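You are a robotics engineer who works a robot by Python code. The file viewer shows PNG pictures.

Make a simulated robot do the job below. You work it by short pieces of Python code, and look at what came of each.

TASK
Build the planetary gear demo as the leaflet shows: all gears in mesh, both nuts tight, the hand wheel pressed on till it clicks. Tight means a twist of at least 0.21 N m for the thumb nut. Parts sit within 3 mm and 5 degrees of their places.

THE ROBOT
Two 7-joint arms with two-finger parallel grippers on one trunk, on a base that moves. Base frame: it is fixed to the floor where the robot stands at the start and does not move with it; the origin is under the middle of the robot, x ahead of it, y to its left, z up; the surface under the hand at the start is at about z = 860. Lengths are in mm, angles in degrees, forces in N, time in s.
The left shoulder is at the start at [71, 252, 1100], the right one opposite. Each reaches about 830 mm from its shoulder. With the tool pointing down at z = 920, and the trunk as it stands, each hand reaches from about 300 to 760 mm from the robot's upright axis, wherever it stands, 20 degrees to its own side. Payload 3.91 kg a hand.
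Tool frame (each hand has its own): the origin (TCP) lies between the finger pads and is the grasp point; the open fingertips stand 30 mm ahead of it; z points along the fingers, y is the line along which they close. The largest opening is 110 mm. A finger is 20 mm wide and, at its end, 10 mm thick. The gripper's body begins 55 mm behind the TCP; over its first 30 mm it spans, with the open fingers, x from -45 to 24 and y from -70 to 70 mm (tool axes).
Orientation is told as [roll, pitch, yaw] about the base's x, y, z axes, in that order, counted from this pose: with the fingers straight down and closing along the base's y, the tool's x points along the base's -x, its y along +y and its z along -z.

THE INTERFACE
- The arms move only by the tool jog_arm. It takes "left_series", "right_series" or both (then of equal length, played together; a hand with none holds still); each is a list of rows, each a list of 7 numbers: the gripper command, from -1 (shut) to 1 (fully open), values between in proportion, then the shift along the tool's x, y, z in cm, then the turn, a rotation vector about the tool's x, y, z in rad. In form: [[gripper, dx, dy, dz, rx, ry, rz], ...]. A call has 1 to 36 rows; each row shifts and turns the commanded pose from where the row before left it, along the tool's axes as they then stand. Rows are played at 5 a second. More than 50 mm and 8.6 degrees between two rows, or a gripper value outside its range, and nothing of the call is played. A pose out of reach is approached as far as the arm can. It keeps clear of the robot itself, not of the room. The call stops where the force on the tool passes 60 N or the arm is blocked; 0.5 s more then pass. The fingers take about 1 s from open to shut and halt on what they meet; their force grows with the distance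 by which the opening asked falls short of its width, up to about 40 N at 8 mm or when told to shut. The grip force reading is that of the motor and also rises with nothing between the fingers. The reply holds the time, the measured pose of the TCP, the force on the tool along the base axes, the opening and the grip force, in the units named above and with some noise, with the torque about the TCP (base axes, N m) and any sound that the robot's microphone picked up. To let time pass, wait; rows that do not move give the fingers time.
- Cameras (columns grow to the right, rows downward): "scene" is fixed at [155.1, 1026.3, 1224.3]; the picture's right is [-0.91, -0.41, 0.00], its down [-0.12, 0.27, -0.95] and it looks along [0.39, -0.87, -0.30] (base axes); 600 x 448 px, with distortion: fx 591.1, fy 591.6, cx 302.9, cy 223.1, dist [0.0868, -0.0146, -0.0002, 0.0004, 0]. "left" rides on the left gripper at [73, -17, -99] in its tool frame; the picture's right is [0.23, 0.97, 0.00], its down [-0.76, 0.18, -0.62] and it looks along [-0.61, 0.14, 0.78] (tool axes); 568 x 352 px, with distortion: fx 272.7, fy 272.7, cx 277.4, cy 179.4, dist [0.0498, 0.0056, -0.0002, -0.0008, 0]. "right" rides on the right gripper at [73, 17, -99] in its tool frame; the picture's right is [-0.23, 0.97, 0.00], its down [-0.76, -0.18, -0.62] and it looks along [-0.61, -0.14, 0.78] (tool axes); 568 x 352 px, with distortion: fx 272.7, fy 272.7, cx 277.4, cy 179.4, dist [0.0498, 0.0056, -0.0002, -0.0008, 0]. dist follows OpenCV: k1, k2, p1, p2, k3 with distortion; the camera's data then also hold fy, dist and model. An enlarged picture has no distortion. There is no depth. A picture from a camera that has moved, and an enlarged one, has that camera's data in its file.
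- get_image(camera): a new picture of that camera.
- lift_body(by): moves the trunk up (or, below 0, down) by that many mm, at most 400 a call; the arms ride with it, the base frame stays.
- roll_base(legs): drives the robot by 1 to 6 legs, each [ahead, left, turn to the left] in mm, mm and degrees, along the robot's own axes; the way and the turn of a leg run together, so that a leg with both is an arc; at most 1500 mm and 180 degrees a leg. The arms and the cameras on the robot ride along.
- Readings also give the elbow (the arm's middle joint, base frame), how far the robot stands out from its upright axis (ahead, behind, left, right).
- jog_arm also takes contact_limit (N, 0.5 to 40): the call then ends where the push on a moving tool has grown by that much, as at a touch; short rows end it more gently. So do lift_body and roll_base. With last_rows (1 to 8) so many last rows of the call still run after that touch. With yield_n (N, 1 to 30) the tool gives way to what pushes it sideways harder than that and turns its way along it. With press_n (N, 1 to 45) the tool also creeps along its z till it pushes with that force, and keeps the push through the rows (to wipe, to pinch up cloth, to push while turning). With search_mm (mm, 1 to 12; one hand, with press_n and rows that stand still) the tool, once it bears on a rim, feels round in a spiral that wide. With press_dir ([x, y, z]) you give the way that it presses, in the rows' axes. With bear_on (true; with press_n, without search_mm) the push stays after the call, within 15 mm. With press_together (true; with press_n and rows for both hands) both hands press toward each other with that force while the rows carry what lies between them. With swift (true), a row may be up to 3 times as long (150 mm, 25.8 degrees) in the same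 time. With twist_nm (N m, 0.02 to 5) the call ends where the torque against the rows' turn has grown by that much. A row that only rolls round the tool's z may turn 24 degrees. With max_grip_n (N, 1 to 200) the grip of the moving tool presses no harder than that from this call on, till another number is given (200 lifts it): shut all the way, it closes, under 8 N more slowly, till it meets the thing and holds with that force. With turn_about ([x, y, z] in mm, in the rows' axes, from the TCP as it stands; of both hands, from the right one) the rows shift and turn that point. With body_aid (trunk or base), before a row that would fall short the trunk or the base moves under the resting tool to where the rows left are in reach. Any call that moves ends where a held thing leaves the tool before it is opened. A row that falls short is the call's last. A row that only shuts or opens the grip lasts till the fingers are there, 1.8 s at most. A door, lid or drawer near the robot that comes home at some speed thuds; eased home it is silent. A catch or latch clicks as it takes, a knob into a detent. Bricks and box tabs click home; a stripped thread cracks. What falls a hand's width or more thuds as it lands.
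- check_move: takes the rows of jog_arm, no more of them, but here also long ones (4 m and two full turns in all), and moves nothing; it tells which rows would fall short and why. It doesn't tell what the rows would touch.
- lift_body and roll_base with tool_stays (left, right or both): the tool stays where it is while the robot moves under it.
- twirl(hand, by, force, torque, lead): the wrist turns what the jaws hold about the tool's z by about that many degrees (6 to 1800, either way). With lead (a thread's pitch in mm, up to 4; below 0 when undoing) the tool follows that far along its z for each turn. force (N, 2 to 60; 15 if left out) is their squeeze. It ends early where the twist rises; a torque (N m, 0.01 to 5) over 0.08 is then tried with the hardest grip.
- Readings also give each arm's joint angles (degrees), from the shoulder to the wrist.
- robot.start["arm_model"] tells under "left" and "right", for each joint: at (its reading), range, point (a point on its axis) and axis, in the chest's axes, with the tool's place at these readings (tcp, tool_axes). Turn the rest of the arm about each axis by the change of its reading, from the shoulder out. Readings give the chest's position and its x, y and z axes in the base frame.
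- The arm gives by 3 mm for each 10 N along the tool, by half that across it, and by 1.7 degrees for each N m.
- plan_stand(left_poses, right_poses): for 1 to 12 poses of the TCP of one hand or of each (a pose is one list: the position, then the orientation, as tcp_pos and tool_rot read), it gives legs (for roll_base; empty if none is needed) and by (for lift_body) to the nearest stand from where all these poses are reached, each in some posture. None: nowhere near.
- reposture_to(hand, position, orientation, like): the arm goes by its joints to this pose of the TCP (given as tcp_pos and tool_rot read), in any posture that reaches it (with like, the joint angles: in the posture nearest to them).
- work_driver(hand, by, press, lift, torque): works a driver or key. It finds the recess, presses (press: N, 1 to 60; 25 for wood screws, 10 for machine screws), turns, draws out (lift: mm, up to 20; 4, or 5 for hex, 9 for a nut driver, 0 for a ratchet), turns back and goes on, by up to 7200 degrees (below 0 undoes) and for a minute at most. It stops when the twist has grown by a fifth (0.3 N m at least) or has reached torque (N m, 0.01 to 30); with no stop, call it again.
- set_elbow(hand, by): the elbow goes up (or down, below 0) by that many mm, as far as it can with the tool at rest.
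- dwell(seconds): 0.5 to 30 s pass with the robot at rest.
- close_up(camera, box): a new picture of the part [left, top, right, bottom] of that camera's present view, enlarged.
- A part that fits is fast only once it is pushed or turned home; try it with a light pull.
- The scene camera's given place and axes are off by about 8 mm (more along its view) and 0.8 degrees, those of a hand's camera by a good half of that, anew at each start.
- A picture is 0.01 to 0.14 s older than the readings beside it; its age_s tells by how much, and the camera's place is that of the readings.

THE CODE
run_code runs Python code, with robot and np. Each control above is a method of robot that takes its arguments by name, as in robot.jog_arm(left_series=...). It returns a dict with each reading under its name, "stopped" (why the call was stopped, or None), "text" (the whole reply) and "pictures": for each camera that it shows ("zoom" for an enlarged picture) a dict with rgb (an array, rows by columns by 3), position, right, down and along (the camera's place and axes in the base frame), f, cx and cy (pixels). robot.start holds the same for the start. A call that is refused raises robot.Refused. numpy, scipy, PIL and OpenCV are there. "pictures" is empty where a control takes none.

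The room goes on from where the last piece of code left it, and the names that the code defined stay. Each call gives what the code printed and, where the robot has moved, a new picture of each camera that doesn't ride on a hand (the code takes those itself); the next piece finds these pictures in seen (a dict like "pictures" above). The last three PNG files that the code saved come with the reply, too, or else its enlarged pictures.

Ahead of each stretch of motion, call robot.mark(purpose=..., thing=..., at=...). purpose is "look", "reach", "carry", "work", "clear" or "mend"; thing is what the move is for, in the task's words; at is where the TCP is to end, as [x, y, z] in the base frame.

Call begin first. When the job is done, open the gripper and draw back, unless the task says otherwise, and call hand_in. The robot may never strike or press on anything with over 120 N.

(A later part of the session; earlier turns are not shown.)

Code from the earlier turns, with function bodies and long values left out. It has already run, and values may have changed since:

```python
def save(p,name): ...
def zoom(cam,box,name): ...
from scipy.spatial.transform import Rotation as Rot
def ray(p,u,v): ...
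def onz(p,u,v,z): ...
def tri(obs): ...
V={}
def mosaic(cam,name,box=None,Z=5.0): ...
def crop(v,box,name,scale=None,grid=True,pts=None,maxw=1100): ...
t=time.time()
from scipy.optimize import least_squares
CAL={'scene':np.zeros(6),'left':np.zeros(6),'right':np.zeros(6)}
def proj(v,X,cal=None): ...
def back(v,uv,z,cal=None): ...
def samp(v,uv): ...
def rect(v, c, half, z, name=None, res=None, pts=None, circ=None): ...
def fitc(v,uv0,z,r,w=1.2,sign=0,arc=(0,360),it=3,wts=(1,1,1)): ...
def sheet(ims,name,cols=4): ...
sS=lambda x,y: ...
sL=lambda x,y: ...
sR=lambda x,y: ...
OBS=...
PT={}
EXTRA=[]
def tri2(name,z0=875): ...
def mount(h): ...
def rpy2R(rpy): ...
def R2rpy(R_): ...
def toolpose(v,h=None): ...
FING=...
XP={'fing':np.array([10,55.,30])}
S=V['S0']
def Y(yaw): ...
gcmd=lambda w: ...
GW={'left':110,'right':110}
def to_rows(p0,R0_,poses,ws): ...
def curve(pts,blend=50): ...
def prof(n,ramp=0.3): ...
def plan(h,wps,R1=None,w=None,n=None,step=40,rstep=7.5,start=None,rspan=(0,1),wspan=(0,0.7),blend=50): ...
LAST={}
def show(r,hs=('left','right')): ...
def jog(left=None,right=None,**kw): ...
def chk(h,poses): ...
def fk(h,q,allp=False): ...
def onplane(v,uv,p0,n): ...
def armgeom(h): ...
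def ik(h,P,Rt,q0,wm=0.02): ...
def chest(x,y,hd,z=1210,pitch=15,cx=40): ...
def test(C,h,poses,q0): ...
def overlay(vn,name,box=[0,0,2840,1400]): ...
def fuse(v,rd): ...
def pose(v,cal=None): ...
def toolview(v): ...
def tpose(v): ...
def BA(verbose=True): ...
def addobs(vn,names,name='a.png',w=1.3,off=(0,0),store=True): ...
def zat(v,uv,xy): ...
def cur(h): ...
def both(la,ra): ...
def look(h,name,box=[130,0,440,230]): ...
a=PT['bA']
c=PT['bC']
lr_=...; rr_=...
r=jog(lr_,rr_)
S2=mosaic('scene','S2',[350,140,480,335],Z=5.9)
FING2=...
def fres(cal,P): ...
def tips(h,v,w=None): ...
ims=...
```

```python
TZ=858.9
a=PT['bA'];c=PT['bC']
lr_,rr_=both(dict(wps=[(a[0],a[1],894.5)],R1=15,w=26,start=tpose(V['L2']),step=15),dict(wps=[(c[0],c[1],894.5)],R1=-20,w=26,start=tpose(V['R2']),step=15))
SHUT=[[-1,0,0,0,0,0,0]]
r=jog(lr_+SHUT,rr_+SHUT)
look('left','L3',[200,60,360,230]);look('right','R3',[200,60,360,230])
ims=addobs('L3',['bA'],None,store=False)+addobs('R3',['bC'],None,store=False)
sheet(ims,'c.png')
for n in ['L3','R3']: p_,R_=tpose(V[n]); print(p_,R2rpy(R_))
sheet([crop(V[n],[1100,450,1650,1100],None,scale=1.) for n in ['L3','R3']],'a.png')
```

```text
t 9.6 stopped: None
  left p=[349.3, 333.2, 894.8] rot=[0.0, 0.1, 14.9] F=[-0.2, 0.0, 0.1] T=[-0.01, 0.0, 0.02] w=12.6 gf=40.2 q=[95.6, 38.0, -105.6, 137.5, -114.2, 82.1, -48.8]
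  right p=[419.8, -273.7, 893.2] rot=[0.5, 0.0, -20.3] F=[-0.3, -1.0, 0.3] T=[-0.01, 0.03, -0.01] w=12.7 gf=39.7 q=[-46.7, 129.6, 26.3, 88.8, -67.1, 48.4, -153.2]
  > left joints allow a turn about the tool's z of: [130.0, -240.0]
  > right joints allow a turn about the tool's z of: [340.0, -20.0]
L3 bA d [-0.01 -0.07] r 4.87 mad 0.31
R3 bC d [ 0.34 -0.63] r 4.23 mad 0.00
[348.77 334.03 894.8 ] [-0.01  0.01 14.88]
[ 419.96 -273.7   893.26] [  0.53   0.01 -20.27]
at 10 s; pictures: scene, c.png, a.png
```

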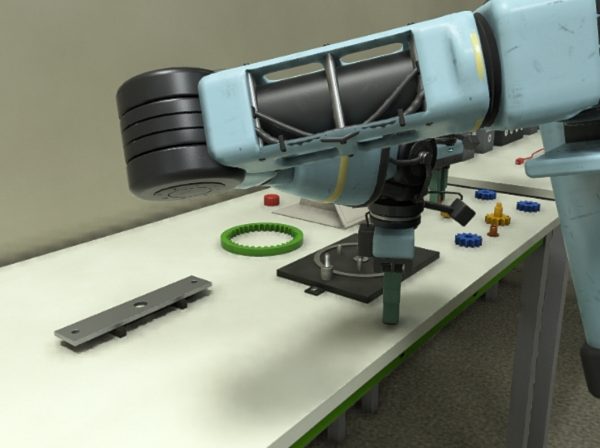

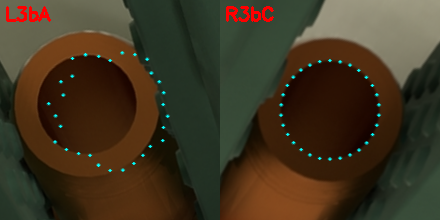

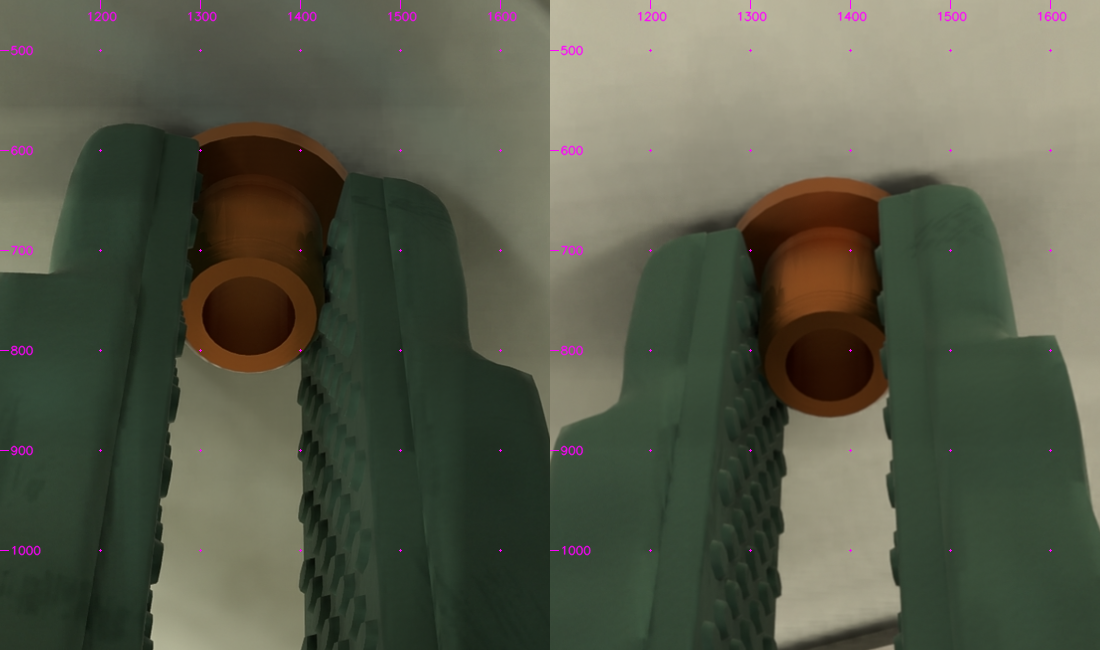

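```python
def intool(v,X):
    p,R_=tpose(v); return R_.T@(np.array(X)-p)
HELD={}
f=fitc(V['L3'],(1348,765),876.5,4.25,sign=1); HELD['left']=intool(V['L3'],f['c']); print(f['c'],f['r'],f['mad'],HELD['left'])
f=fitc(V['R3'],(1379,815),876.5,4.25,sign=1); HELD['right']=intool(V['R3'],f['c']); print(f['c'],f['r'],f['mad'],HELD['right'])
def chk2(lp,rp):
    a={}
    for h,poses in [('left',lp),('right',rp)]:
        p0,R0_=cur(h); a[h+'_series']=to_rows(p0,R0_,[(p,Y(y) if np.isscalar(y) else y) for p,y in poses],[GW[h]]*len(poses))
    return robot.check_move(**a)['text']
for y in [-20,-43]:
  print(chk2([((349,333,950),15),((436,207,935),15),((436,207,907),15),((436,207,960),15)]+[((500,430,1000),50)]*5,[((420,-273,950),-20)]+[((430,-60,965),y)]*4+[((489,157,960),y),((489,157,905),y),((489,157,960),y),((274,-87,960),y),((274,-87,894),y)]))
t=PT['p1']; tgt=np.array([t[0],t[1],t[2]+17.6+4])-Y(15)@HELD['left']; print(tgt)
lr_,rr_=both(dict(wps=[(349,333,945),(tgt[0],tgt[1],945),tgt],R1=15,step=32,blend=25),dict(wps=[(420,-273,965),(430,-70,965)],R1=-30,step=40,blend=40))
print(len(lr_),robot.check_move(left_series=lr_,right_series=rr_)['text'])
```

```text
[349.62 334.27 876.5 ] 4.265337301599543 0.006645576044618018 [-0.89  0.02 18.3 ]
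[ 419.84 -273.44  876.5 ] 4.231106349172517 0.015402447014461806 [ 0.2   0.04 16.76]
Traceback (most recent call last):
  File "code24", line 13, in <module>
    print(chk2([((349,333,950),15),((436,207,935),15),((436,207,907),15),((436,207,960),15)]+[((500,430,1000),50)]*5,[((420,-273,950),-20)]+[((430,-60,965),y)]*4+[((489,157,960),y),((489,157,905),y),((489,157,960),y),((274,-87,960),y),((274,-87,894),y)]))
          ~~~~^^^^^^^^^^^^^^^^^^^^^^^^^^^^^^^^^^^^^^^^^^^^^^^^^^^^^^^^^^^^^^^^^^^^^^^^^^^^^^^^^^^^^^^^^^^^^^^^^^^^^^^^^^^^^^^^^^^^^^^^^^^^^^^^^^^^^^^^^^^^^^^^^^^^^^^^^^^^^^^^^^^^^^^^^^^^^^^^^^^^^^^^^^^^^^^^^^^^^^^^^^^^^^^^^^^^^^^^^^^^^^^^^^^^^^^^^^^^^^^^
  File "code24", line 11, in chk2
    return robot.check_move(**a)['text']
           ~~~~~~~~~~~~~~~~^^^^^
Refused: give rows for one hand, or as many for the one as for the other
at 10 s; pictures: none, as the robot has not moved
```

```python
for y in [-20,-43]:
  print(chk2([((349,333,950),15),((436,207,935),15),((436,207,907),15),((436,207,960),15)]+[((500,430,1000),50)]*6,[((420,-273,950),-20)]+[((430,-60,965),y)]*4+[((489,157,960),y),((489,157,905),y),((489,157,960),y),((274,-87,960),y),((274,-87,894),y)]))
t=PT['p1']; tgt=np.array([t[0],t[1],t[2]+17.6+4])-Y(15)@HELD['left']; print(tgt)
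lr_,rr_=both(dict(wps=[(349,333,945),(tgt[0],tgt[1],945),tgt],R1=15,step=32,blend=25),dict(wps=[(420,-273,965),(430,-70,965)],R1=-30,step=40,blend=40))
print(len(lr_),robot.check_move(left_series=lr_,right_series=rr_)['text'])
```

```text
right hand would fall short: row 6, 7, 8, 9 (row 6: joint 1, 2 at its end (1 is at the shoulder); short by 127.0 mm and 0.0 degrees; another posture of the arm reaches the last pose; with body_aid the robot looks for a place from which the rows are in reach)
right hand would fall short: row 6, 7, 8, 9 (row 6: joint 1, 2 at its end (1 is at the shoulder); short by 127.0 mm and 0.0 degrees; another posture of the arm reaches the last pose; with body_aid the robot looks for a place from which the rows are in reach)
[435.11 206.42 928.86]
9 every row is in reach
at 10 s; pictures: scene
```

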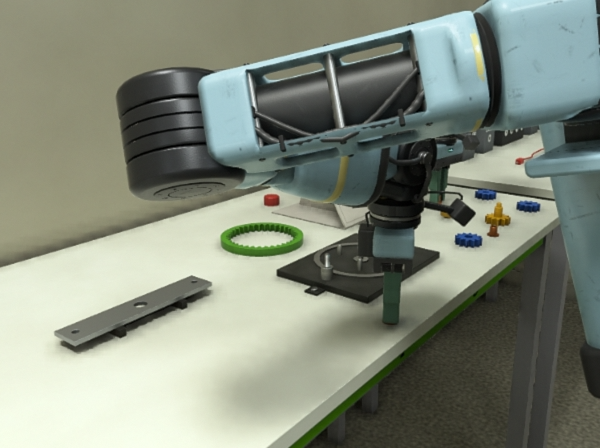

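```python
lr_,rr_=both(dict(wps=[(349,333,945),(tgt[0],tgt[1],945),tgt],R1=15,step=32,blend=25),dict(wps=[(420,-273,950),(385,-270,1000)],R1=-30,step=40,blend=40))
robot.mark(purpose='carry',thing='bush',at=tgt.tolist())
r=jog(lr_,rr_)
look('left','L4',[100,30,460,250])
ims=addobs('L4',['pc','p2','p3','s1'],'c.png',store=False,w=0.9)
crop(V['L4'],[500,150,2300,1250],'a.png',maxw=1300,pts=[proj(V['L4'],PT[n]) for n in PT if n not in XP])
p_,R_=tpose(V['L4']); print(p_,R2rpy(R_))
p=zoom('scene',[315,215,405,282],'b.png')
```

```text
t 12.1 stopped: None
  left p=[434.7, 206.1, 930.7] rot=[0.0, 0.1, 14.9] F=[0.0, 0.4, -0.4] T=[0.03, 0.0, -0.01] w=12.6 gf=40.3 q=[100.9, 19.3, -97.2, 109.2, -99.9, 83.3, -60.5]
  right p=[386.1, -269.2, 1001.3] rot=[-0.3, -0.1, -30.3] F=[0.8, 0.2, -1.4] T=[-0.01, 0.01, 0.02] w=12.7 gf=40.0 q=[-23.1, 123.5, 19.2, 101.1, -68.4, 60.6, -140.4]
  > left joints allow a turn about the tool's z of: [110.0, -240.0]
  > right joints allow a turn about the tool's z of: [330.0, -30.0]
L4 pc d [0.37 0.62] r 2.80 mad 0.02
L4 p2 d [0.34 0.58] r 2.82 mad 0.03
L4 p3 d [0.44 0.47] r 2.88 mad 0.05
L4 s1 d [-0.36 -0.22] r 2.72 mad 0.20
[434.69 206.22 930.26] [ 0.02  0.01 14.93]
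at 12 s; pictures: scene, c.png, a.png, b.png
```

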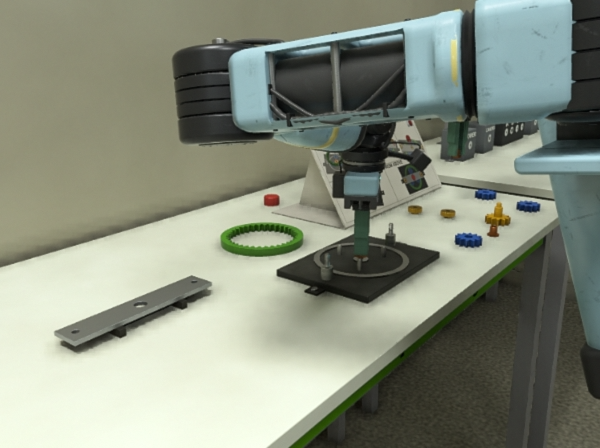

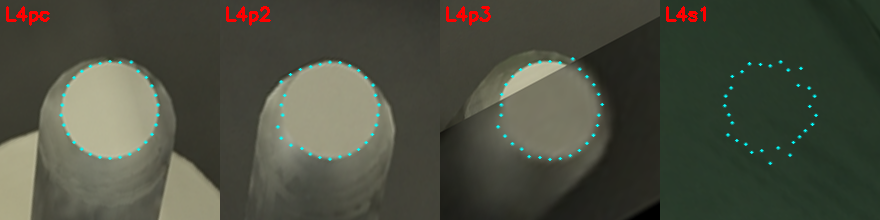

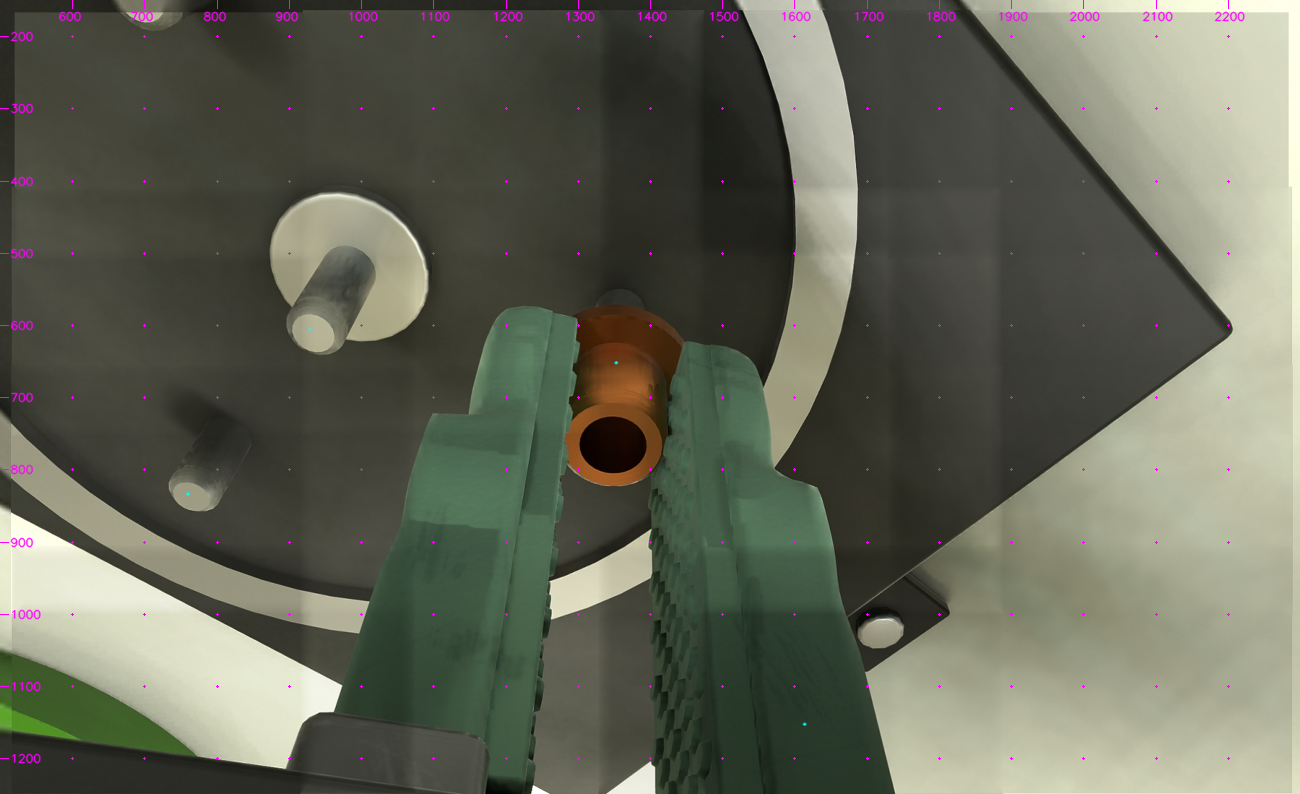

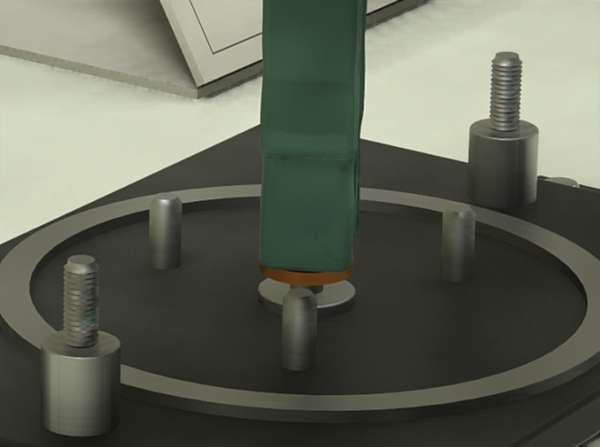

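```python
def pnp(vn):
    v=V[vn]; d=OBS[vn]; X=np.array([PT[n] for n in d]); U=np.array(list(d.values()))
    def res(x):
        cal=dict(CAL); cal[vn]=x
        return np.r_[x/[.5,.5,.5,.06,.06,.06],((proj(v,X,cal)-U)/0.7).ravel()]
    o=least_squares(res,np.zeros(6),loss='soft_l1',f_scale=2); CAL[vn]=o.x; p,R_=tpose(v)
    print('pnp',vn,o.x,'res',np.round(o.fun[6:]*.7,1),'tool',p,R2rpy(R_)); return p,R_
def circ3(c,r,n=60,R_=None):
    th=np.linspace(0,2*np.pi,n,endpoint=False); d=np.c_[r*np.cos(th),r*np.sin(th),0*th]
    return np.array(c)+(d if R_ is None else d@R_.T)
addobs('L4',['pc','p2'],None,w=.9); p,R_=pnp('L4')
for vn,n in [('L2','bA'),('R2','bC')]:
    print(vn,[(round(f['r'],3),round(f['mad'],3)) for f in [fitc(V[vn],OBS[vn][n],PT[n][2],4.25,sign=1),fitc(V[vn],proj(V[vn],PT[n]-[0,0,14.6]),PT[n][2]-14.6,11,arc=(90,270),w=.6)]])
b=p+R_@HELD['left']; f=fitc(V['L4'],proj(V['L4'],b),b[2],4.25,sign=1); print(b,f['c'],f['r'],PT['p1'])
S4=mosaic('scene','S4',[315,215,405,282],Z=5.9)
u=proj(S4,b-[0,0,17])
crop(S4,[u[0]-70,u[1]-40,u[0]+70,u[1]+100],'a.png',scale=6.,pts=proj(S4,np.r_[circ3(b-[0,0,17.6],11),circ3(PT['p1']-[0,0,2],4,24),circ3(PT['p1']-[0,0,18],4,24)]));
```

```text
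L4 pc d [0.37 0.62] r 2.80 mad 0.02
L4 p2 d [0.34 0.58] r 2.82 mad 0.03
pnp L4 [-0.36 -0.45 -0.3   0.01 -0.01 -0.01] res [-0.1 -0.2  0.1  0.2] tool [434.37 205.63 930.2 ] [ 0.    0.02 14.92]
L2 [(np.float64(4.236), np.float64(0.016)), (np.float64(10.984), np.float64(0.017))]
R2 [(np.float64(4.234), np.float64(0.018)), (np.float64(10.992), np.float64(0.017))]
[435.22 205.88 911.9 ] [435.22 205.87 911.9 ] 4.251400490557839 [435.97 206.66 888.96]
at 12 s; pictures: a.png
```

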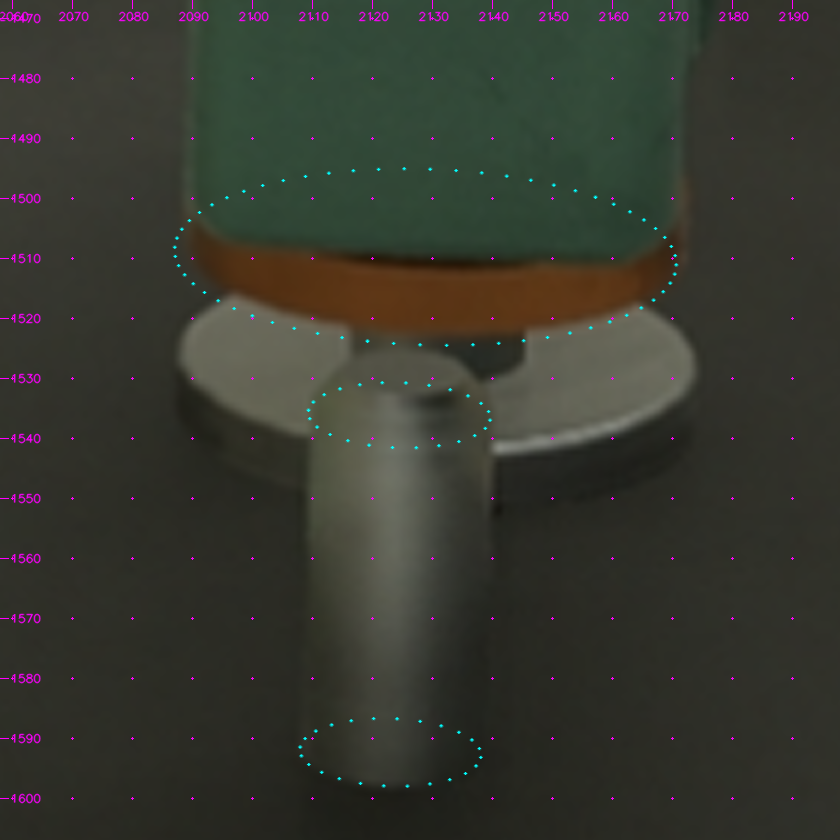

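```python
def rel(h,ds,R_=None,w=None,rots=None):
    if R_ is None: R_=cur(h)[1]
    g=gcmd(GW[h] if w is None else w); rows=[]
    for i,d in enumerate(ds):
        rv=np.zeros(3) if rots is None or i>=len(rots) else R_.T@np.radians(rots[i])
        rows.append([g,*[float(x) for x in R_.T@np.array(d,float)/10],*[float(x) for x in rv]]); R_=R_@Rot.from_rotvec(rv).as_matrix()
    return rows
robot.mark(purpose='carry',thing='bush',at=[435.6,206.5,906])
r=jog(left=rel('left',[(1.25,.9,-2.5)]+[(0,0,-4.5)]*4+[(0,0,-2.5),(0,0,-1.2)],R_),contact_limit=8)
p=zoom('scene',[315,215,405,282],'b.png')
```

```text
t 13.8 stopped: None
  left p=[436.3, 206.3, 906.1] rot=[0.0, 0.1, 14.9] F=[-0.7, 3.2, 5.8] T=[0.04, 0.03, 0.01] w=12.6 gf=40.1 q=[98.7, 19.0, -98.9, 107.5, -102.4, 81.5, -61.3]
  > left joints allow a turn about the tool's z of: [110.0, -250.0]
at 14 s; pictures: scene, b.png
```

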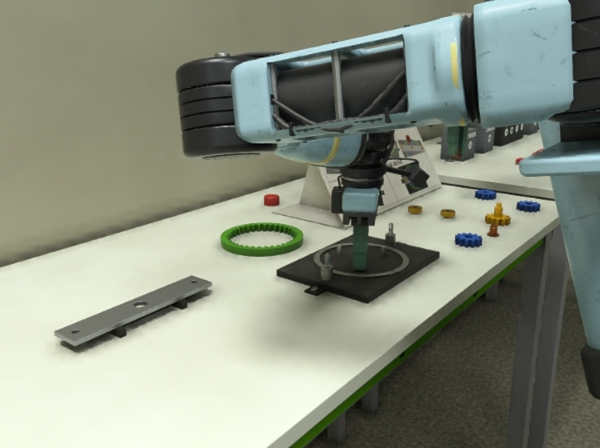

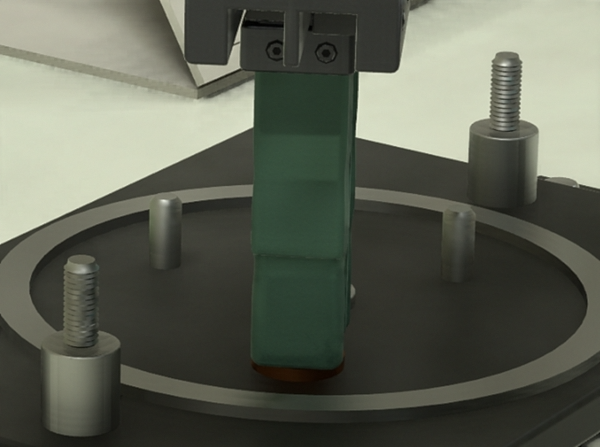

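```python
def opn(h,w):
    GW[h]=w; return [[gcmd(w),0,0,0,0,0,0]]
p,R_=cur('left')
rows=opn('left',26)
rows+=plan('left',[(p[0],p[1],975),(590,400,990)],R1=60,w=40,rspan=(0.15,1),wspan=(0.15,0.8),blend=35)
robot.mark(purpose='clear',thing='bush',at=[590,400,990])
r=jog(left=rows); CH=(np.array(r['chest position']),np.array(r['chest axes']).T)
p=zoom('scene',[315,215,405,282],'b.png')
def ikb(h,p,Rt,q0): return ik(h,CH[1].T@(np.array(p)-CH[0]),CH[1].T@(Y(Rt) if np.isscalar(Rt) else Rt),q0,0.1)
def fkb(h,q):
    P,Rt,pts=fk(h,q,True); return CH[0]+CH[1]@P,CH[1]@Rt,CH[0]+pts@CH[1].T
q0=np.array(r['right_joint angles'])
for tg in [(470,120,990),(420,-50,1000)]:
    q1,er,mg=ikb('right',tg,-43,[95,30,-100,100,-100,78,-80]); print(q1,er)
    for t in np.linspace(0,1,9):
        P,Rt,pts=fkb('right',q0+(q1-q0)*t); print(P,R2rpy(Rt),pts[3])
```

```text
t 17.1 stopped: None
  left p=[590.0, 402.1, 989.2] rot=[0.4, -0.1, 60.3] F=[0.3, 1.4, -0.6] T=[0.0, 0.01, -0.02] w=38.8 gf=0.0 q=[105.9, 48.6, -91.2, 101.4, -92.2, 87.5, -53.3]
  > left joints allow a turn about the tool's z of: [110.0, -220.0]
[ 113.89   20.45 -101.04  101.8   -86.85   80.04  -70.11] 0.001293958350962013
[ 386.16 -268.56 1001.1 ] [ -0.27  -0.21 -30.12] [ 112.   -284.01 1332.19]
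[ 327.62 -325.72  997.12] [  4.47   0.39 -50.44] [  33.07 -304.57 1303.3 ]
[ 297.37 -323.86  958.15] [ 10.62   7.37 -64.53] [ -12.6  -313.84 1242.13]
[ 311.89 -272.26  913.26] [ 15.1   17.65 -70.53] [ -12.7  -313.56 1169.31]
[ 359.26 -185.81  890.83] [ 17.62  26.75 -68.85] [  32.31 -304.03 1108.8 ]
[411.69 -83.19 900.36] [ 18.09  30.9  -61.88] [ 109.64 -284.15 1080.54]
[446.64  14.56 930.4 ] [ 15.27  27.95 -53.58] [ 198.35 -252.07 1094.69]
[461.17  87.1  962.53] [  8.69  17.49 -47.12] [ 275.71 -206.31 1149.26]
[469.99 120.   990.02] [  0.   0. -43.] [ 323.56 -146.77 1231.54]
[112.57  50.13 -98.03 115.39 -89.73  84.46 -85.63] 0.00162650804718789
[ 386.16 -268.56 1001.1 ] [ -0.27  -0.21 -30.12] [ 112.   -284.01 1332.19]
[ 331.24 -318.64 1010.32] [  1.27  -0.76 -45.18] [  43.39 -298.39 1321.33]
[ 293.44 -327.17  992.06] [  5.17   2.46 -56.47] [  -5.02 -307.52 1284.29]
[ 286.11 -301.05  962.03] [  9.09   8.19 -62.47] [ -23.61 -312.98 1233.29]
[ 306.92 -250.42  938.71] [ 11.95  13.9  -62.96] [  -9.58 -315.29 1183.59]
[ 342.3  -187.27  933.2 ] [ 13.17  17.1  -59.15] [  32.44 -313.86 1149.86]
[ 377.07 -124.64  945.66] [ 11.93  16.12 -53.23] [  91.77 -307.14 1142.77]
[402.82 -75.38 969.59] [  7.49  10.38 -47.43] [ 154.29 -293.16 1166.79]
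[ 420.    -50.   1000.02] [  0.   0. -43.] [ 205.64 -270.1  1219.53]
at 17 s; pictures: scene, b.png
```

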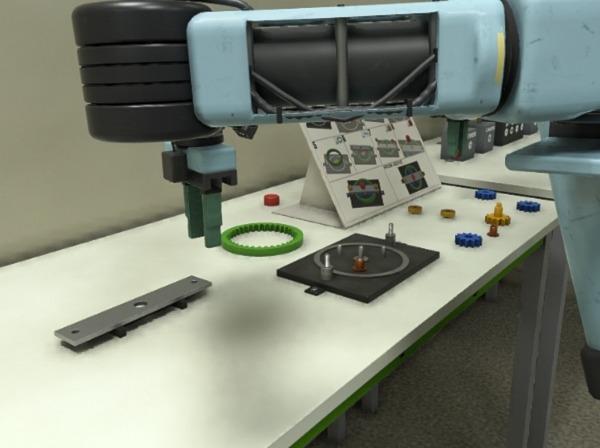

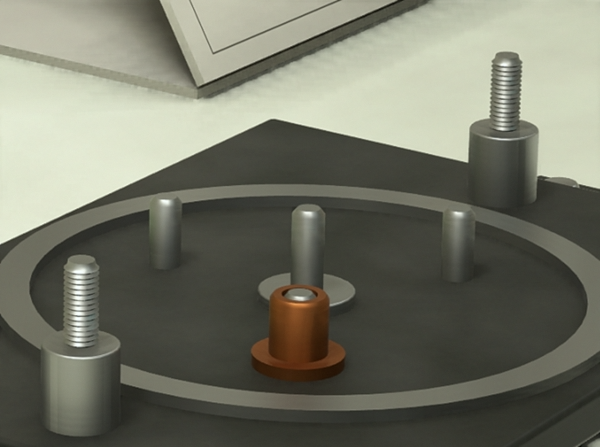

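```python
for tg in [(410,-130,1020),(420,-80,1030),(400,-180,1005)]:
    q1,er,mg=ikb('right',tg,-43,[95,30,-100,100,-100,78,-80]); print(q1,er)
    for t in np.linspace(0,1,7):
        P,Rt,pts=fkb('right',q0+(q1-q0)*t); print(P,R2rpy(Rt),pts[3])
```

```text
[113.25  60.67 -95.33 112.84 -88.32  88.01 -98.65] 0.0018504772082000086
[ 386.16 -268.56 1001.1 ] [ -0.27  -0.21 -30.12] [ 112.   -284.01 1332.19]
[ 319.1  -329.99 1018.15] [  1.1   -1.14 -47.01] [  28.15 -298.78 1320.68]
[ 282.02 -331.45  995.42] [  5.77   3.11 -57.83] [ -21.68 -307.96 1271.56]
[ 292.22 -289.44  965.46] [  9.85   9.25 -60.4 ] [ -23.12 -314.08 1211.8 ]
[ 333.39 -226.08  957.4 ] [ 11.36  12.45 -56.11] [  19.9  -316.63 1171.4 ]
[ 377.88 -165.55  977.96] [  8.44   9.58 -49.  ] [  87.24 -312.39 1172.06]
[ 410.   -129.99 1020.02] [  0.   0. -43.] [ 150.57 -296.93 1219.79]
[116.2   53.86 -97.22 114.04 -86.25  87.26 -90.88] 0.0017520599994176036
[ 386.16 -268.56 1001.1 ] [ -0.27  -0.21 -30.12] [ 112.   -284.01 1332.19]
[ 317.92 -326.83 1014.26] [  2.4   -0.44 -48.76] [  24.69 -300.6  1315.34]
[ 286.55 -318.58  986.77] [  8.03   5.31 -60.03] [ -22.29 -310.16 1258.69]
[ 306.35 -263.18  958.03] [ 12.44  12.71 -61.79] [ -14.03 -315.28 1194.49]
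[ 352.89 -186.45  957.46] [ 13.72  16.02 -56.25] [  41.99 -314.89 1157.09]
[ 394.6  -116.82  985.43] [  9.8   11.94 -48.58] [ 119.74 -304.93 1169.01]
[ 420.    -79.99 1030.02] [  0.   0. -43.] [ 185.65 -280.46 1232.73]
[ 109.02   66.43  -92.73  110.09  -90.57   87.83 -107.02] 0.001908249941765666
[ 386.16 -268.56 1001.1 ] [ -0.27  -0.21 -30.12] [ 112.   -284.01 1332.19]
[ 320.99 -334.13 1021.08] [ -0.06  -1.85 -45.36] [  31.77 -297.28 1324.83]
[ 279.16 -345.62 1002.55] [  3.66   1.05 -55.67] [ -19.93 -305.92 1282.3 ]
[ 280.26 -316.64  971.64] [  7.35   6.03 -58.93] [ -29.55 -312.36 1226.83]
[ 315.28 -265.94  956.26] [  9.04   9.12 -55.8 ] [   1.76 -316.58 1184.19]
[ 361.16 -214.03  968.14] [  7.02   7.39 -49.34] [  59.05 -316.15 1174.75]
[ 400.   -179.99 1005.03] [  0.  -0. -43.] [ 119.09 -307.34 1206.96]
at 17 s; pictures: none, as the robot has not moved
```

```python
t=PT['p2']; yw=-43; tgt=np.array([t[0],t[1],t[2]+17.6+4])-Y(yw)@HELD['right']; print(tgt)
robot.mark(purpose='carry',thing='bush',at=tgt.tolist())
r=robot.reposture_to(hand='right',position=[420,-80,1030],orientation=[0,0,-43],like=[116,54,-97,114,-86,87,-91]); show(r,['right']); print(r['right_elbow'])
rows=plan('right',[(tgt[0]-5,tgt[1]-12,985),tgt],R1=yw,step=36,blend=45)
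c=robot.check_move(right_series=rows)['text']; print(c)
if c.startswith('every'):
    r=jog(right=rows)
    look('right','R4',[100,0,460,250])
    ims=addobs('R4',['pc','p3','s1'],'c.png',store=False,w=0.9)
    crop(V['R4'],[500,0,2300,1250],'a.png',maxw=1300,pts=[proj(V['R4'],PT[n]) for n in PT if n not in XP])
    p_,R_=tpose(V['R4']); print(p_,R2rpy(R_))
    p=zoom('scene',[315,215,405,282],'b.png')
```

```text
[488.93 156.5  927.31]
t 22.9 stopped: None
  right p=[419.3, -80.4, 1029.8] rot=[-0.1, 0.0, -43.2] F=[0.0, 0.9, 0.5] T=[0.01, 0.01, 0.02] w=12.7 gf=39.9 q=[113.7, 53.9, -94.3, 114.2, -87.2, 88.8, -90.4]
[184.2, -282.5, 1224.8]
every row is in reach
t 25.6 stopped: None
  right p=[490.1, 157.9, 929.5] rot=[0.2, -0.2, -42.7] F=[-0.2, -0.3, 0.5] T=[0.0, -0.03, 0.02] w=12.7 gf=39.6 q=[102.6, 13.0, -98.2, 92.4, -96.3, 80.7, -70.7]
  > right joints allow a turn about the tool's z of: [250.0, -100.0]
R4 pc d [ 0.31 -0.46] r 2.85 mad 0.01
R4 p3 d [-0.04 -0.84] r 2.86 mad 0.02
R4 s1 d [0. 0.] r 0.97 mad 0.00
[489.36 157.86 929.1 ] [  0.2  -0.2 -42.7]
at 26 s; pictures: scene, c.png, a.png, b.png
```

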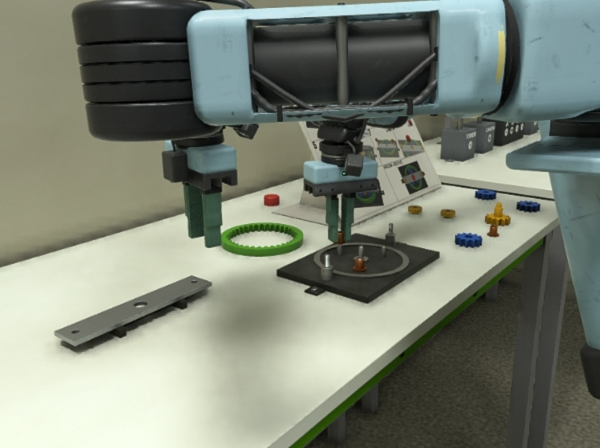

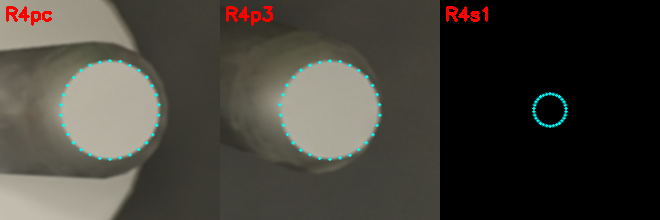

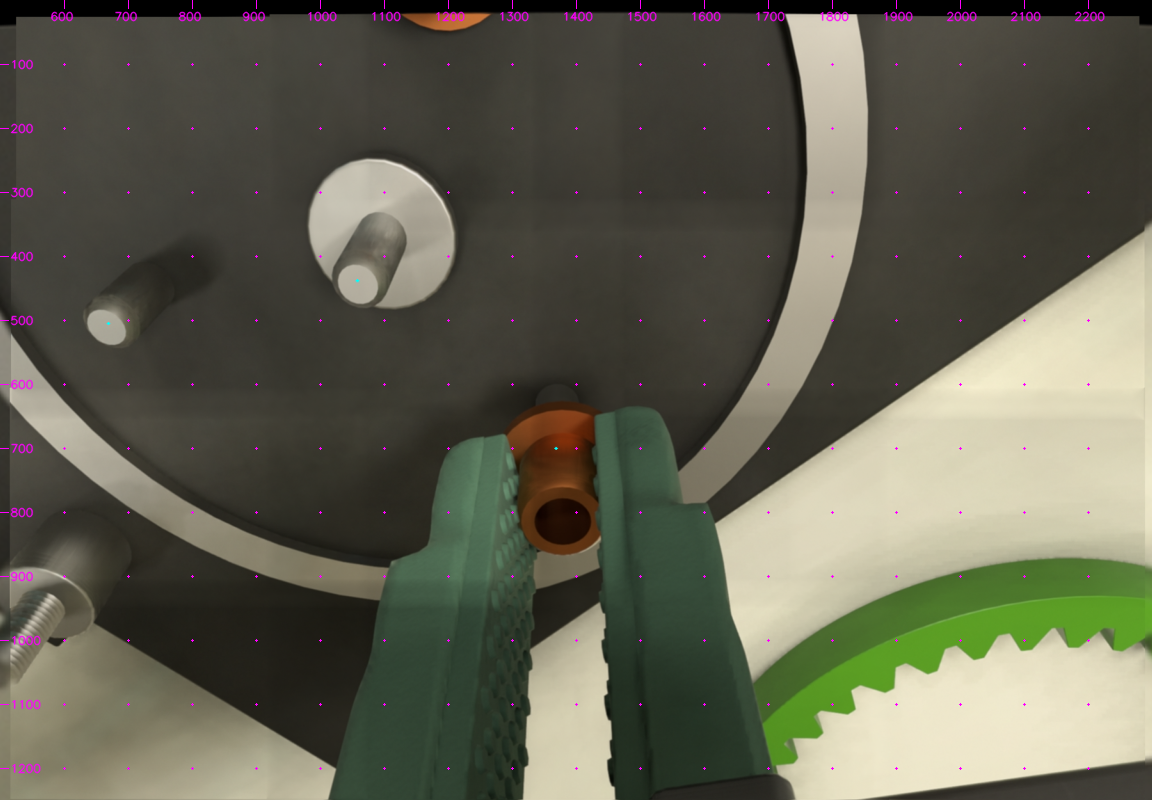

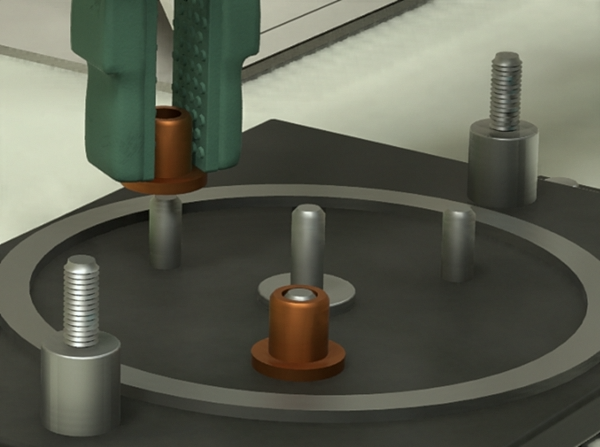

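```python
def triv(obs,X0):
    o=least_squares(lambda X:np.concatenate([proj(v,X)-uv for v,uv in obs]),X0); return o.x,o.fun
addobs('R4',['pc','p3'],None,w=.9); BA(False); p,R_=tpose(V['R4']); print(p,R2rpy(R_))
b=p+R_@HELD['right']; f=fitc(V['R4'],proj(V['R4'],b),b[2],4.25,sign=1); print(b,f['c'],f['r'],PT['p2'])
S4=mosaic('scene','S4',[315,215,405,282],Z=5.9)
g=fitc(S4,proj(S4,b),b[2],4.25,sign=1); print(g['c'],g['r'],g['mad'])
X,res=triv([(V['R4'],f['uv']),(S4,g['uv'])],b); print(X,res,intool(V['R4'],X))
u=proj(S4,b-[0,0,17])
crop(S4,[u[0]-70,u[1]-80,u[0]+70,u[1]+100],'a.png',scale=5.,pts=np.r_[g['pix'][::4],proj(S4,np.r_[circ3(X-[0,0,17.6],11),circ3(PT['p2']-[0,0,2],4,24),circ3(PT['p2']-[0,0,18],4,24)])]);
```

```text
R4 pc d [ 0.31 -0.46] r 2.85 mad 0.01
R4 p3 d [-0.04 -0.84] r 2.86 mad 0.02
scene [-3.33  3.57 -0.07 -0.22 -0.29  0.22] +- [1.09 1.09 1.69 0.06 0.06 0.09]
left [ 3.52 -1.01 14.21  0.3  -0.02  0.18] +- [0.21 0.4  0.54 0.1  0.08 0.06]
right [ 0.06 -4.87  6.58  0.37  0.41 -0.2 ] +- [0.21 0.41 0.55 0.11 0.07 0.05]
L2 [-0.23 -0.04 -0.01  0.   -0.01 -0.  ]
R2 [ 0.16 -0.03  0.78 -0.01  0.    0.01]
L4 [-0.34 -0.17 -0.2   0.01 -0.02 -0.  ]
R4 [ 0.02 -0.45  0.16  0.02  0.01  0.01]
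cost 29.099688043631716
[489.24 158.11 928.68] [  0.22  -0.19 -42.7 ]
[489.21 158.28 911.92] [489.13 158.28 911.92] 4.226854911861278 [488.88 156.77 889.35]
[488.32 158.86 911.92] 3.913157433216422 0.12084104057340506
[489.15 158.16 911.72] [-0.61 -0.23 -1.85 -0.44] [ 0.16 -0.09 16.96]
at 26 s; pictures: a.png
```

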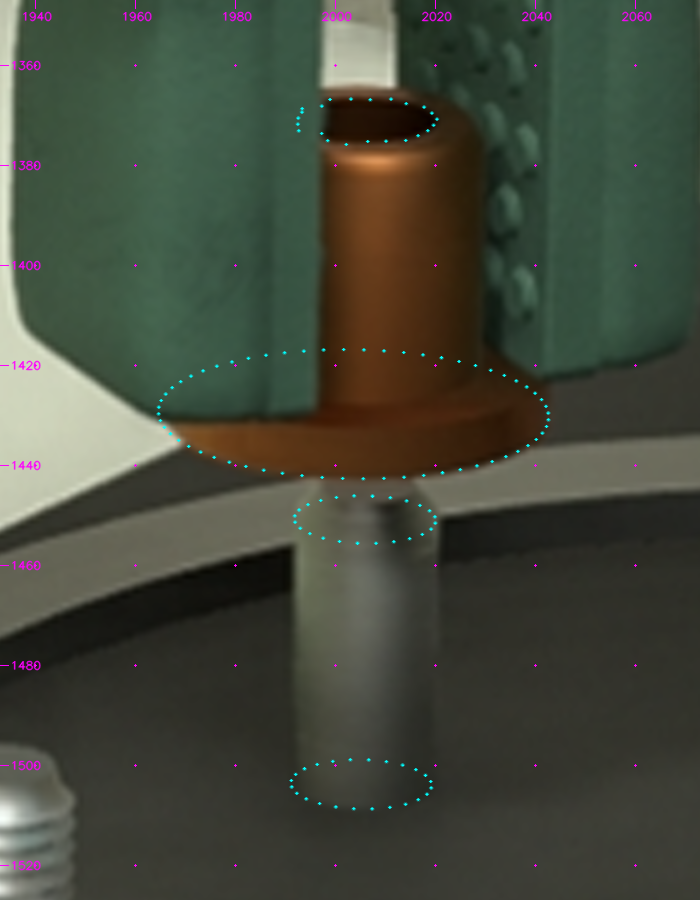

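```python
robot.mark(purpose='carry',thing='bush',at=[489,156.7,905.5])
r=jog(right=rel('right',[(-.3,-1.45,-2.5)]+[(0,0,-4.4)]*4+[(0,0,-2.2),(0,0,-1.0)],R_),contact_limit=8)
p=zoom('scene',[315,215,405,282],'b.png')
print(cur('right')[0])
for y in [-13,-43]:
    print(chk('right',[((489,157,965),-43),((274,-87,965),y),((274,-87,894),y),((274,-87,965),y),((419,136,965),-43),((419,136,905),-43)]))
print(PT['bB'],PT['g1'])
```

```text
t 27.3 stopped: None
  right p=[488.3, 156.2, 905.9] rot=[0.3, -0.2, -42.7] F=[1.3, 2.9, 2.6] T=[0.05, 0.02, 0.0] w=12.7 gf=39.6 q=[100.5, 13.0, -99.5, 91.4, -98.3, 78.8, -71.1]
  > right joints allow a turn about the tool's z of: [260.0, -100.0]
[488.5  156.44 905.57]
every row is in reach
every row is in reach
[274.24 -86.51 876.81] [308.16 -18.12 873.46]
at 27 s; pictures: scene, b.png
```

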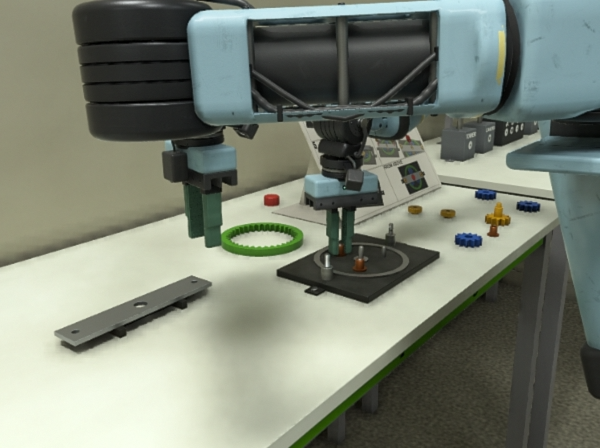

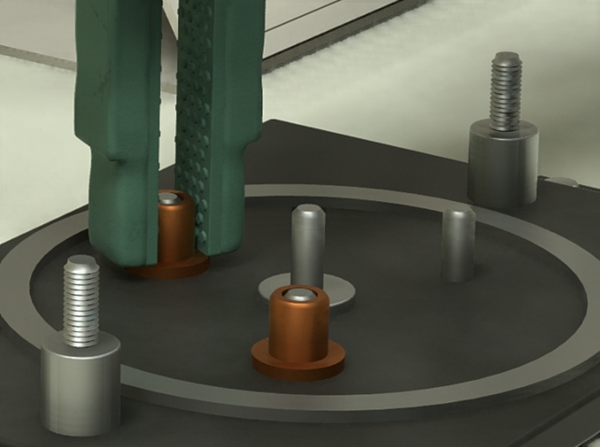

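```python
p,R_=cur('right'); b=PT['bB']
robot.mark(purpose='clear',thing='bush',at=[p[0],p[1],965])
r=jog(right=opn('right',26))
robot.mark(purpose='reach',thing='bush',at=[b[0],b[1],895])
r=jog(right=plan('right',[(p[0],p[1],968),(b[0],b[1],960),(b[0],b[1],922)],R1=-43,w=32,blend=35))
look('right','R5',[100,0,568,250])
ims=addobs('R5',['bB','g1'],'c.png',store=False,w=1.8)
crop(V['R5'],[0,0,2840,1250],'a.png',maxw=1300,pts=[proj(V['R5'],PT[n]) for n in PT if n not in XP])
p_,R_=tpose(V['R5']); print(p_,R2rpy(R_))
```

```text
t 28.3 stopped: None
  right p=[488.3, 156.1, 905.9] rot=[0.2, -0.2, -42.7] F=[-0.4, 0.3, -0.2] T=[0.02, -0.02, 0.0] w=25.7 gf=0.0 q=[100.5, 12.9, -99.5, 91.3, -98.2, 78.9, -71.1]
  > left_mean force: [0.12, -0.04, -0.11]
  > right_mean force: [0.15, 0.06, 0.04]
  > right joints allow a turn about the tool's z of: [260.0, -100.0]
t 31.4 stopped: None
  right p=[271.7, -86.5, 922.0] rot=[-0.1, -0.1, -43.1] F=[-0.1, 0.5, 0.9] T=[0.0, 0.0, -0.02] w=31.7 gf=0.0 q=[100.2, 73.0, -103.4, 139.8, -108.1, 78.4, -81.7]
  > right joints allow a turn about the tool's z of: [250.0, -90.0]
R5 bB d [-0.04  0.25] r 4.23 mad 0.00
R5 g1 d [-0.04 -0.76] r 7.38 mad 0.03
[271.94 -86.92 921.76] [ -0.16  -0.08 -43.11]
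at 31 s; pictures: scene, c.png, a.png
```

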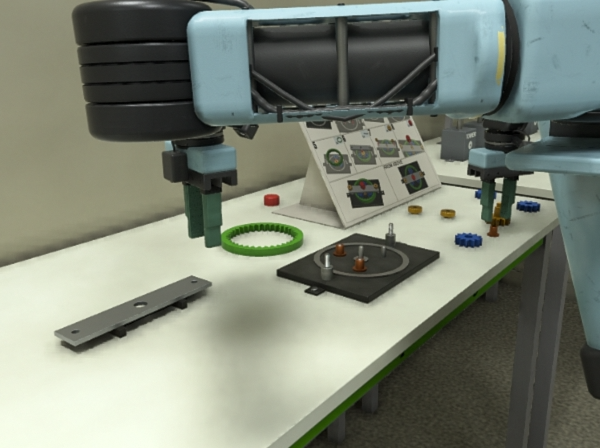

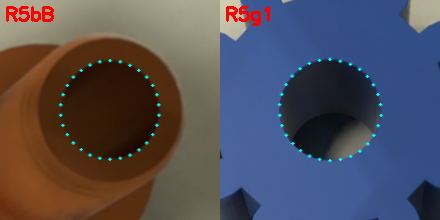

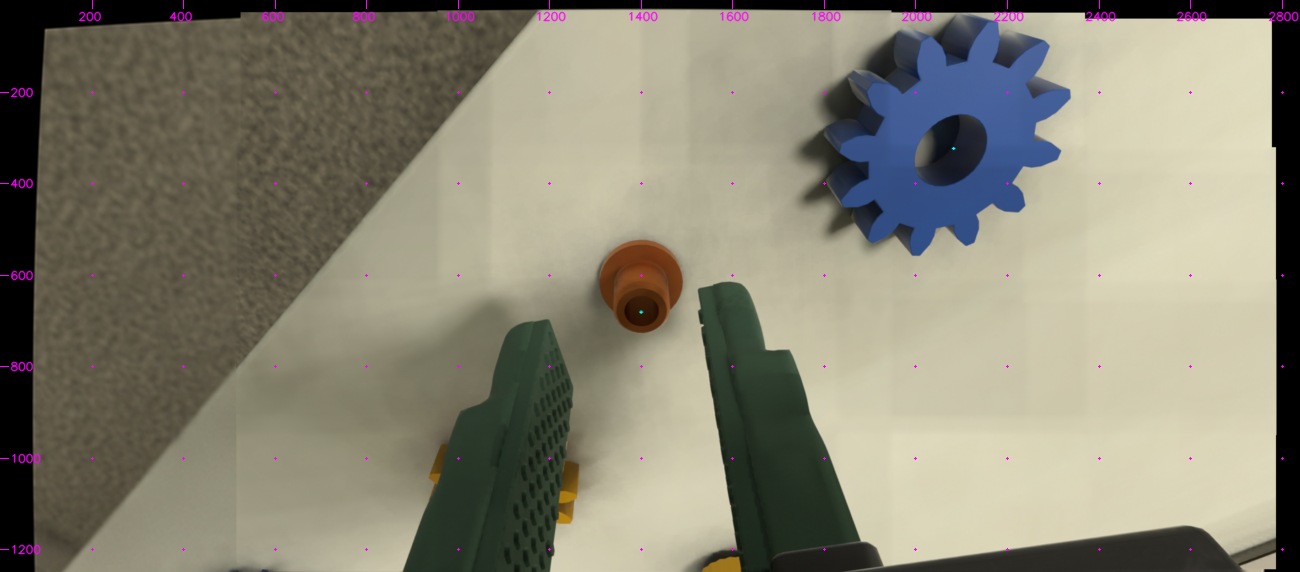

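```python
addobs('R5',['bB','g1'],None,w=1.2); BA(False)
b=PT['bB']; TZ=b[2]-17.6; print(TZ,b,PT['g1'])
r=jog(right=plan('right',[(b[0],b[1],TZ+35.5)],R1=-43,w=26,start=tpose(V['R5']),step=13)+SHUT)
v=look('right','R6',[220,110,334,180]); f=fitc(v,(1379,810),b[2],4.25,sign=1,w=1.8); HELD['right']=intool(v,f['c']); print(f['c'],f['r'],f['mad'],HELD['right'])
if f['mad']<0.05 and 11<r['right_width']<15:
    t=PT['p3']; yw=-43; tgt=np.array([t[0],t[1],t[2]+17.6+3])-Y(yw)@HELD['right']; print(tgt)
    robot.mark(purpose='carry',thing='bush',at=tgt.tolist())
    r=jog(right=plan('right',[(b[0],b[1],958),(tgt[0],tgt[1],958),tgt],R1=yw,step=36,blend=30))
    look('right','R7',[100,0,460,250])
    ims=addobs('R7',['pc','s2'],'c.png',store=False,w=0.9)
    crop(V['R7'],[500,0,2300,1250],'a.png',maxw=1300,pts=[proj(V['R7'],PT[n]) for n in PT if n not in XP])
    p_,R_=tpose(V['R7']); print(p_,R2rpy(R_))
    p=zoom('scene',[315,215,405,282],'b.png')
```

```text
R5 bB d [-0.04  0.25] r 4.23 mad 0.02
R5 g1 d [-0.04 -0.76] r 7.39 mad 0.02
scene [-3.18  3.5  -0.07 -0.22 -0.3   0.23] +- [1.05 1.03 1.61 0.05 0.06 0.07]
left [ 3.52 -1.03 14.19  0.29 -0.02  0.18] +- [0.21 0.4  0.54 0.1  0.08 0.06]
right [ 0.04 -4.88  6.55  0.37  0.42 -0.2 ] +- [0.2  0.41 0.55 0.1  0.07 0.05]
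R2 [ 0.17 -0.03  0.86 -0.01  0.01  0.01]
L4 [-0.35 -0.16 -0.2   0.01 -0.02 -0.  ]
R4 [ 0.01 -0.43  0.16  0.01  0.01  0.01]
R5 [ 0.06 -0.02 -0.06  0.    0.    0.  ]
cost 29.33399587963101
859.2454766925662 [274.22 -86.18 876.85] [308.25 -18.77 873.31]
t 32.8 stopped: None
  right p=[275.1, -86.0, 895.6] rot=[0.1, 0.3, -43.1] F=[-0.4, 0.2, 0.0] T=[-0.01, 0.02, 0.03] w=12.9 gf=40.4 q=[99.1, 71.1, -107.5, 137.1, -111.5, 74.6, -81.2]
  > right joints allow a turn about the tool's z of: [250.0, -90.0]
[273.99 -84.74 876.85] 4.227207776841951 0.004229655295876267 [ 0.95  0.04 18.12]
[419.79 135.18 928.15]
t 35.6 stopped: None
  right p=[420.0, 134.6, 928.7] rot=[0.1, 0.2, -42.7] F=[0.7, 0.2, 0.4] T=[-0.02, -0.01, 0.0] w=12.9 gf=40.3 q=[101.5, 21.8, -98.4, 110.2, -99.7, 81.7, -61.5]
  > right joints allow a turn about the tool's z of: [240.0, -110.0]
R7 pc d [-0.51 -0.28] r 2.82 mad 0.02
R7 s2 d [-0.36 -0.31] r 3.12 mad 0.24
[419.64 133.63 928.1 ] [  0.11   0.21 -42.66]
at 36 s; pictures: scene, c.png, a.png, b.png
```

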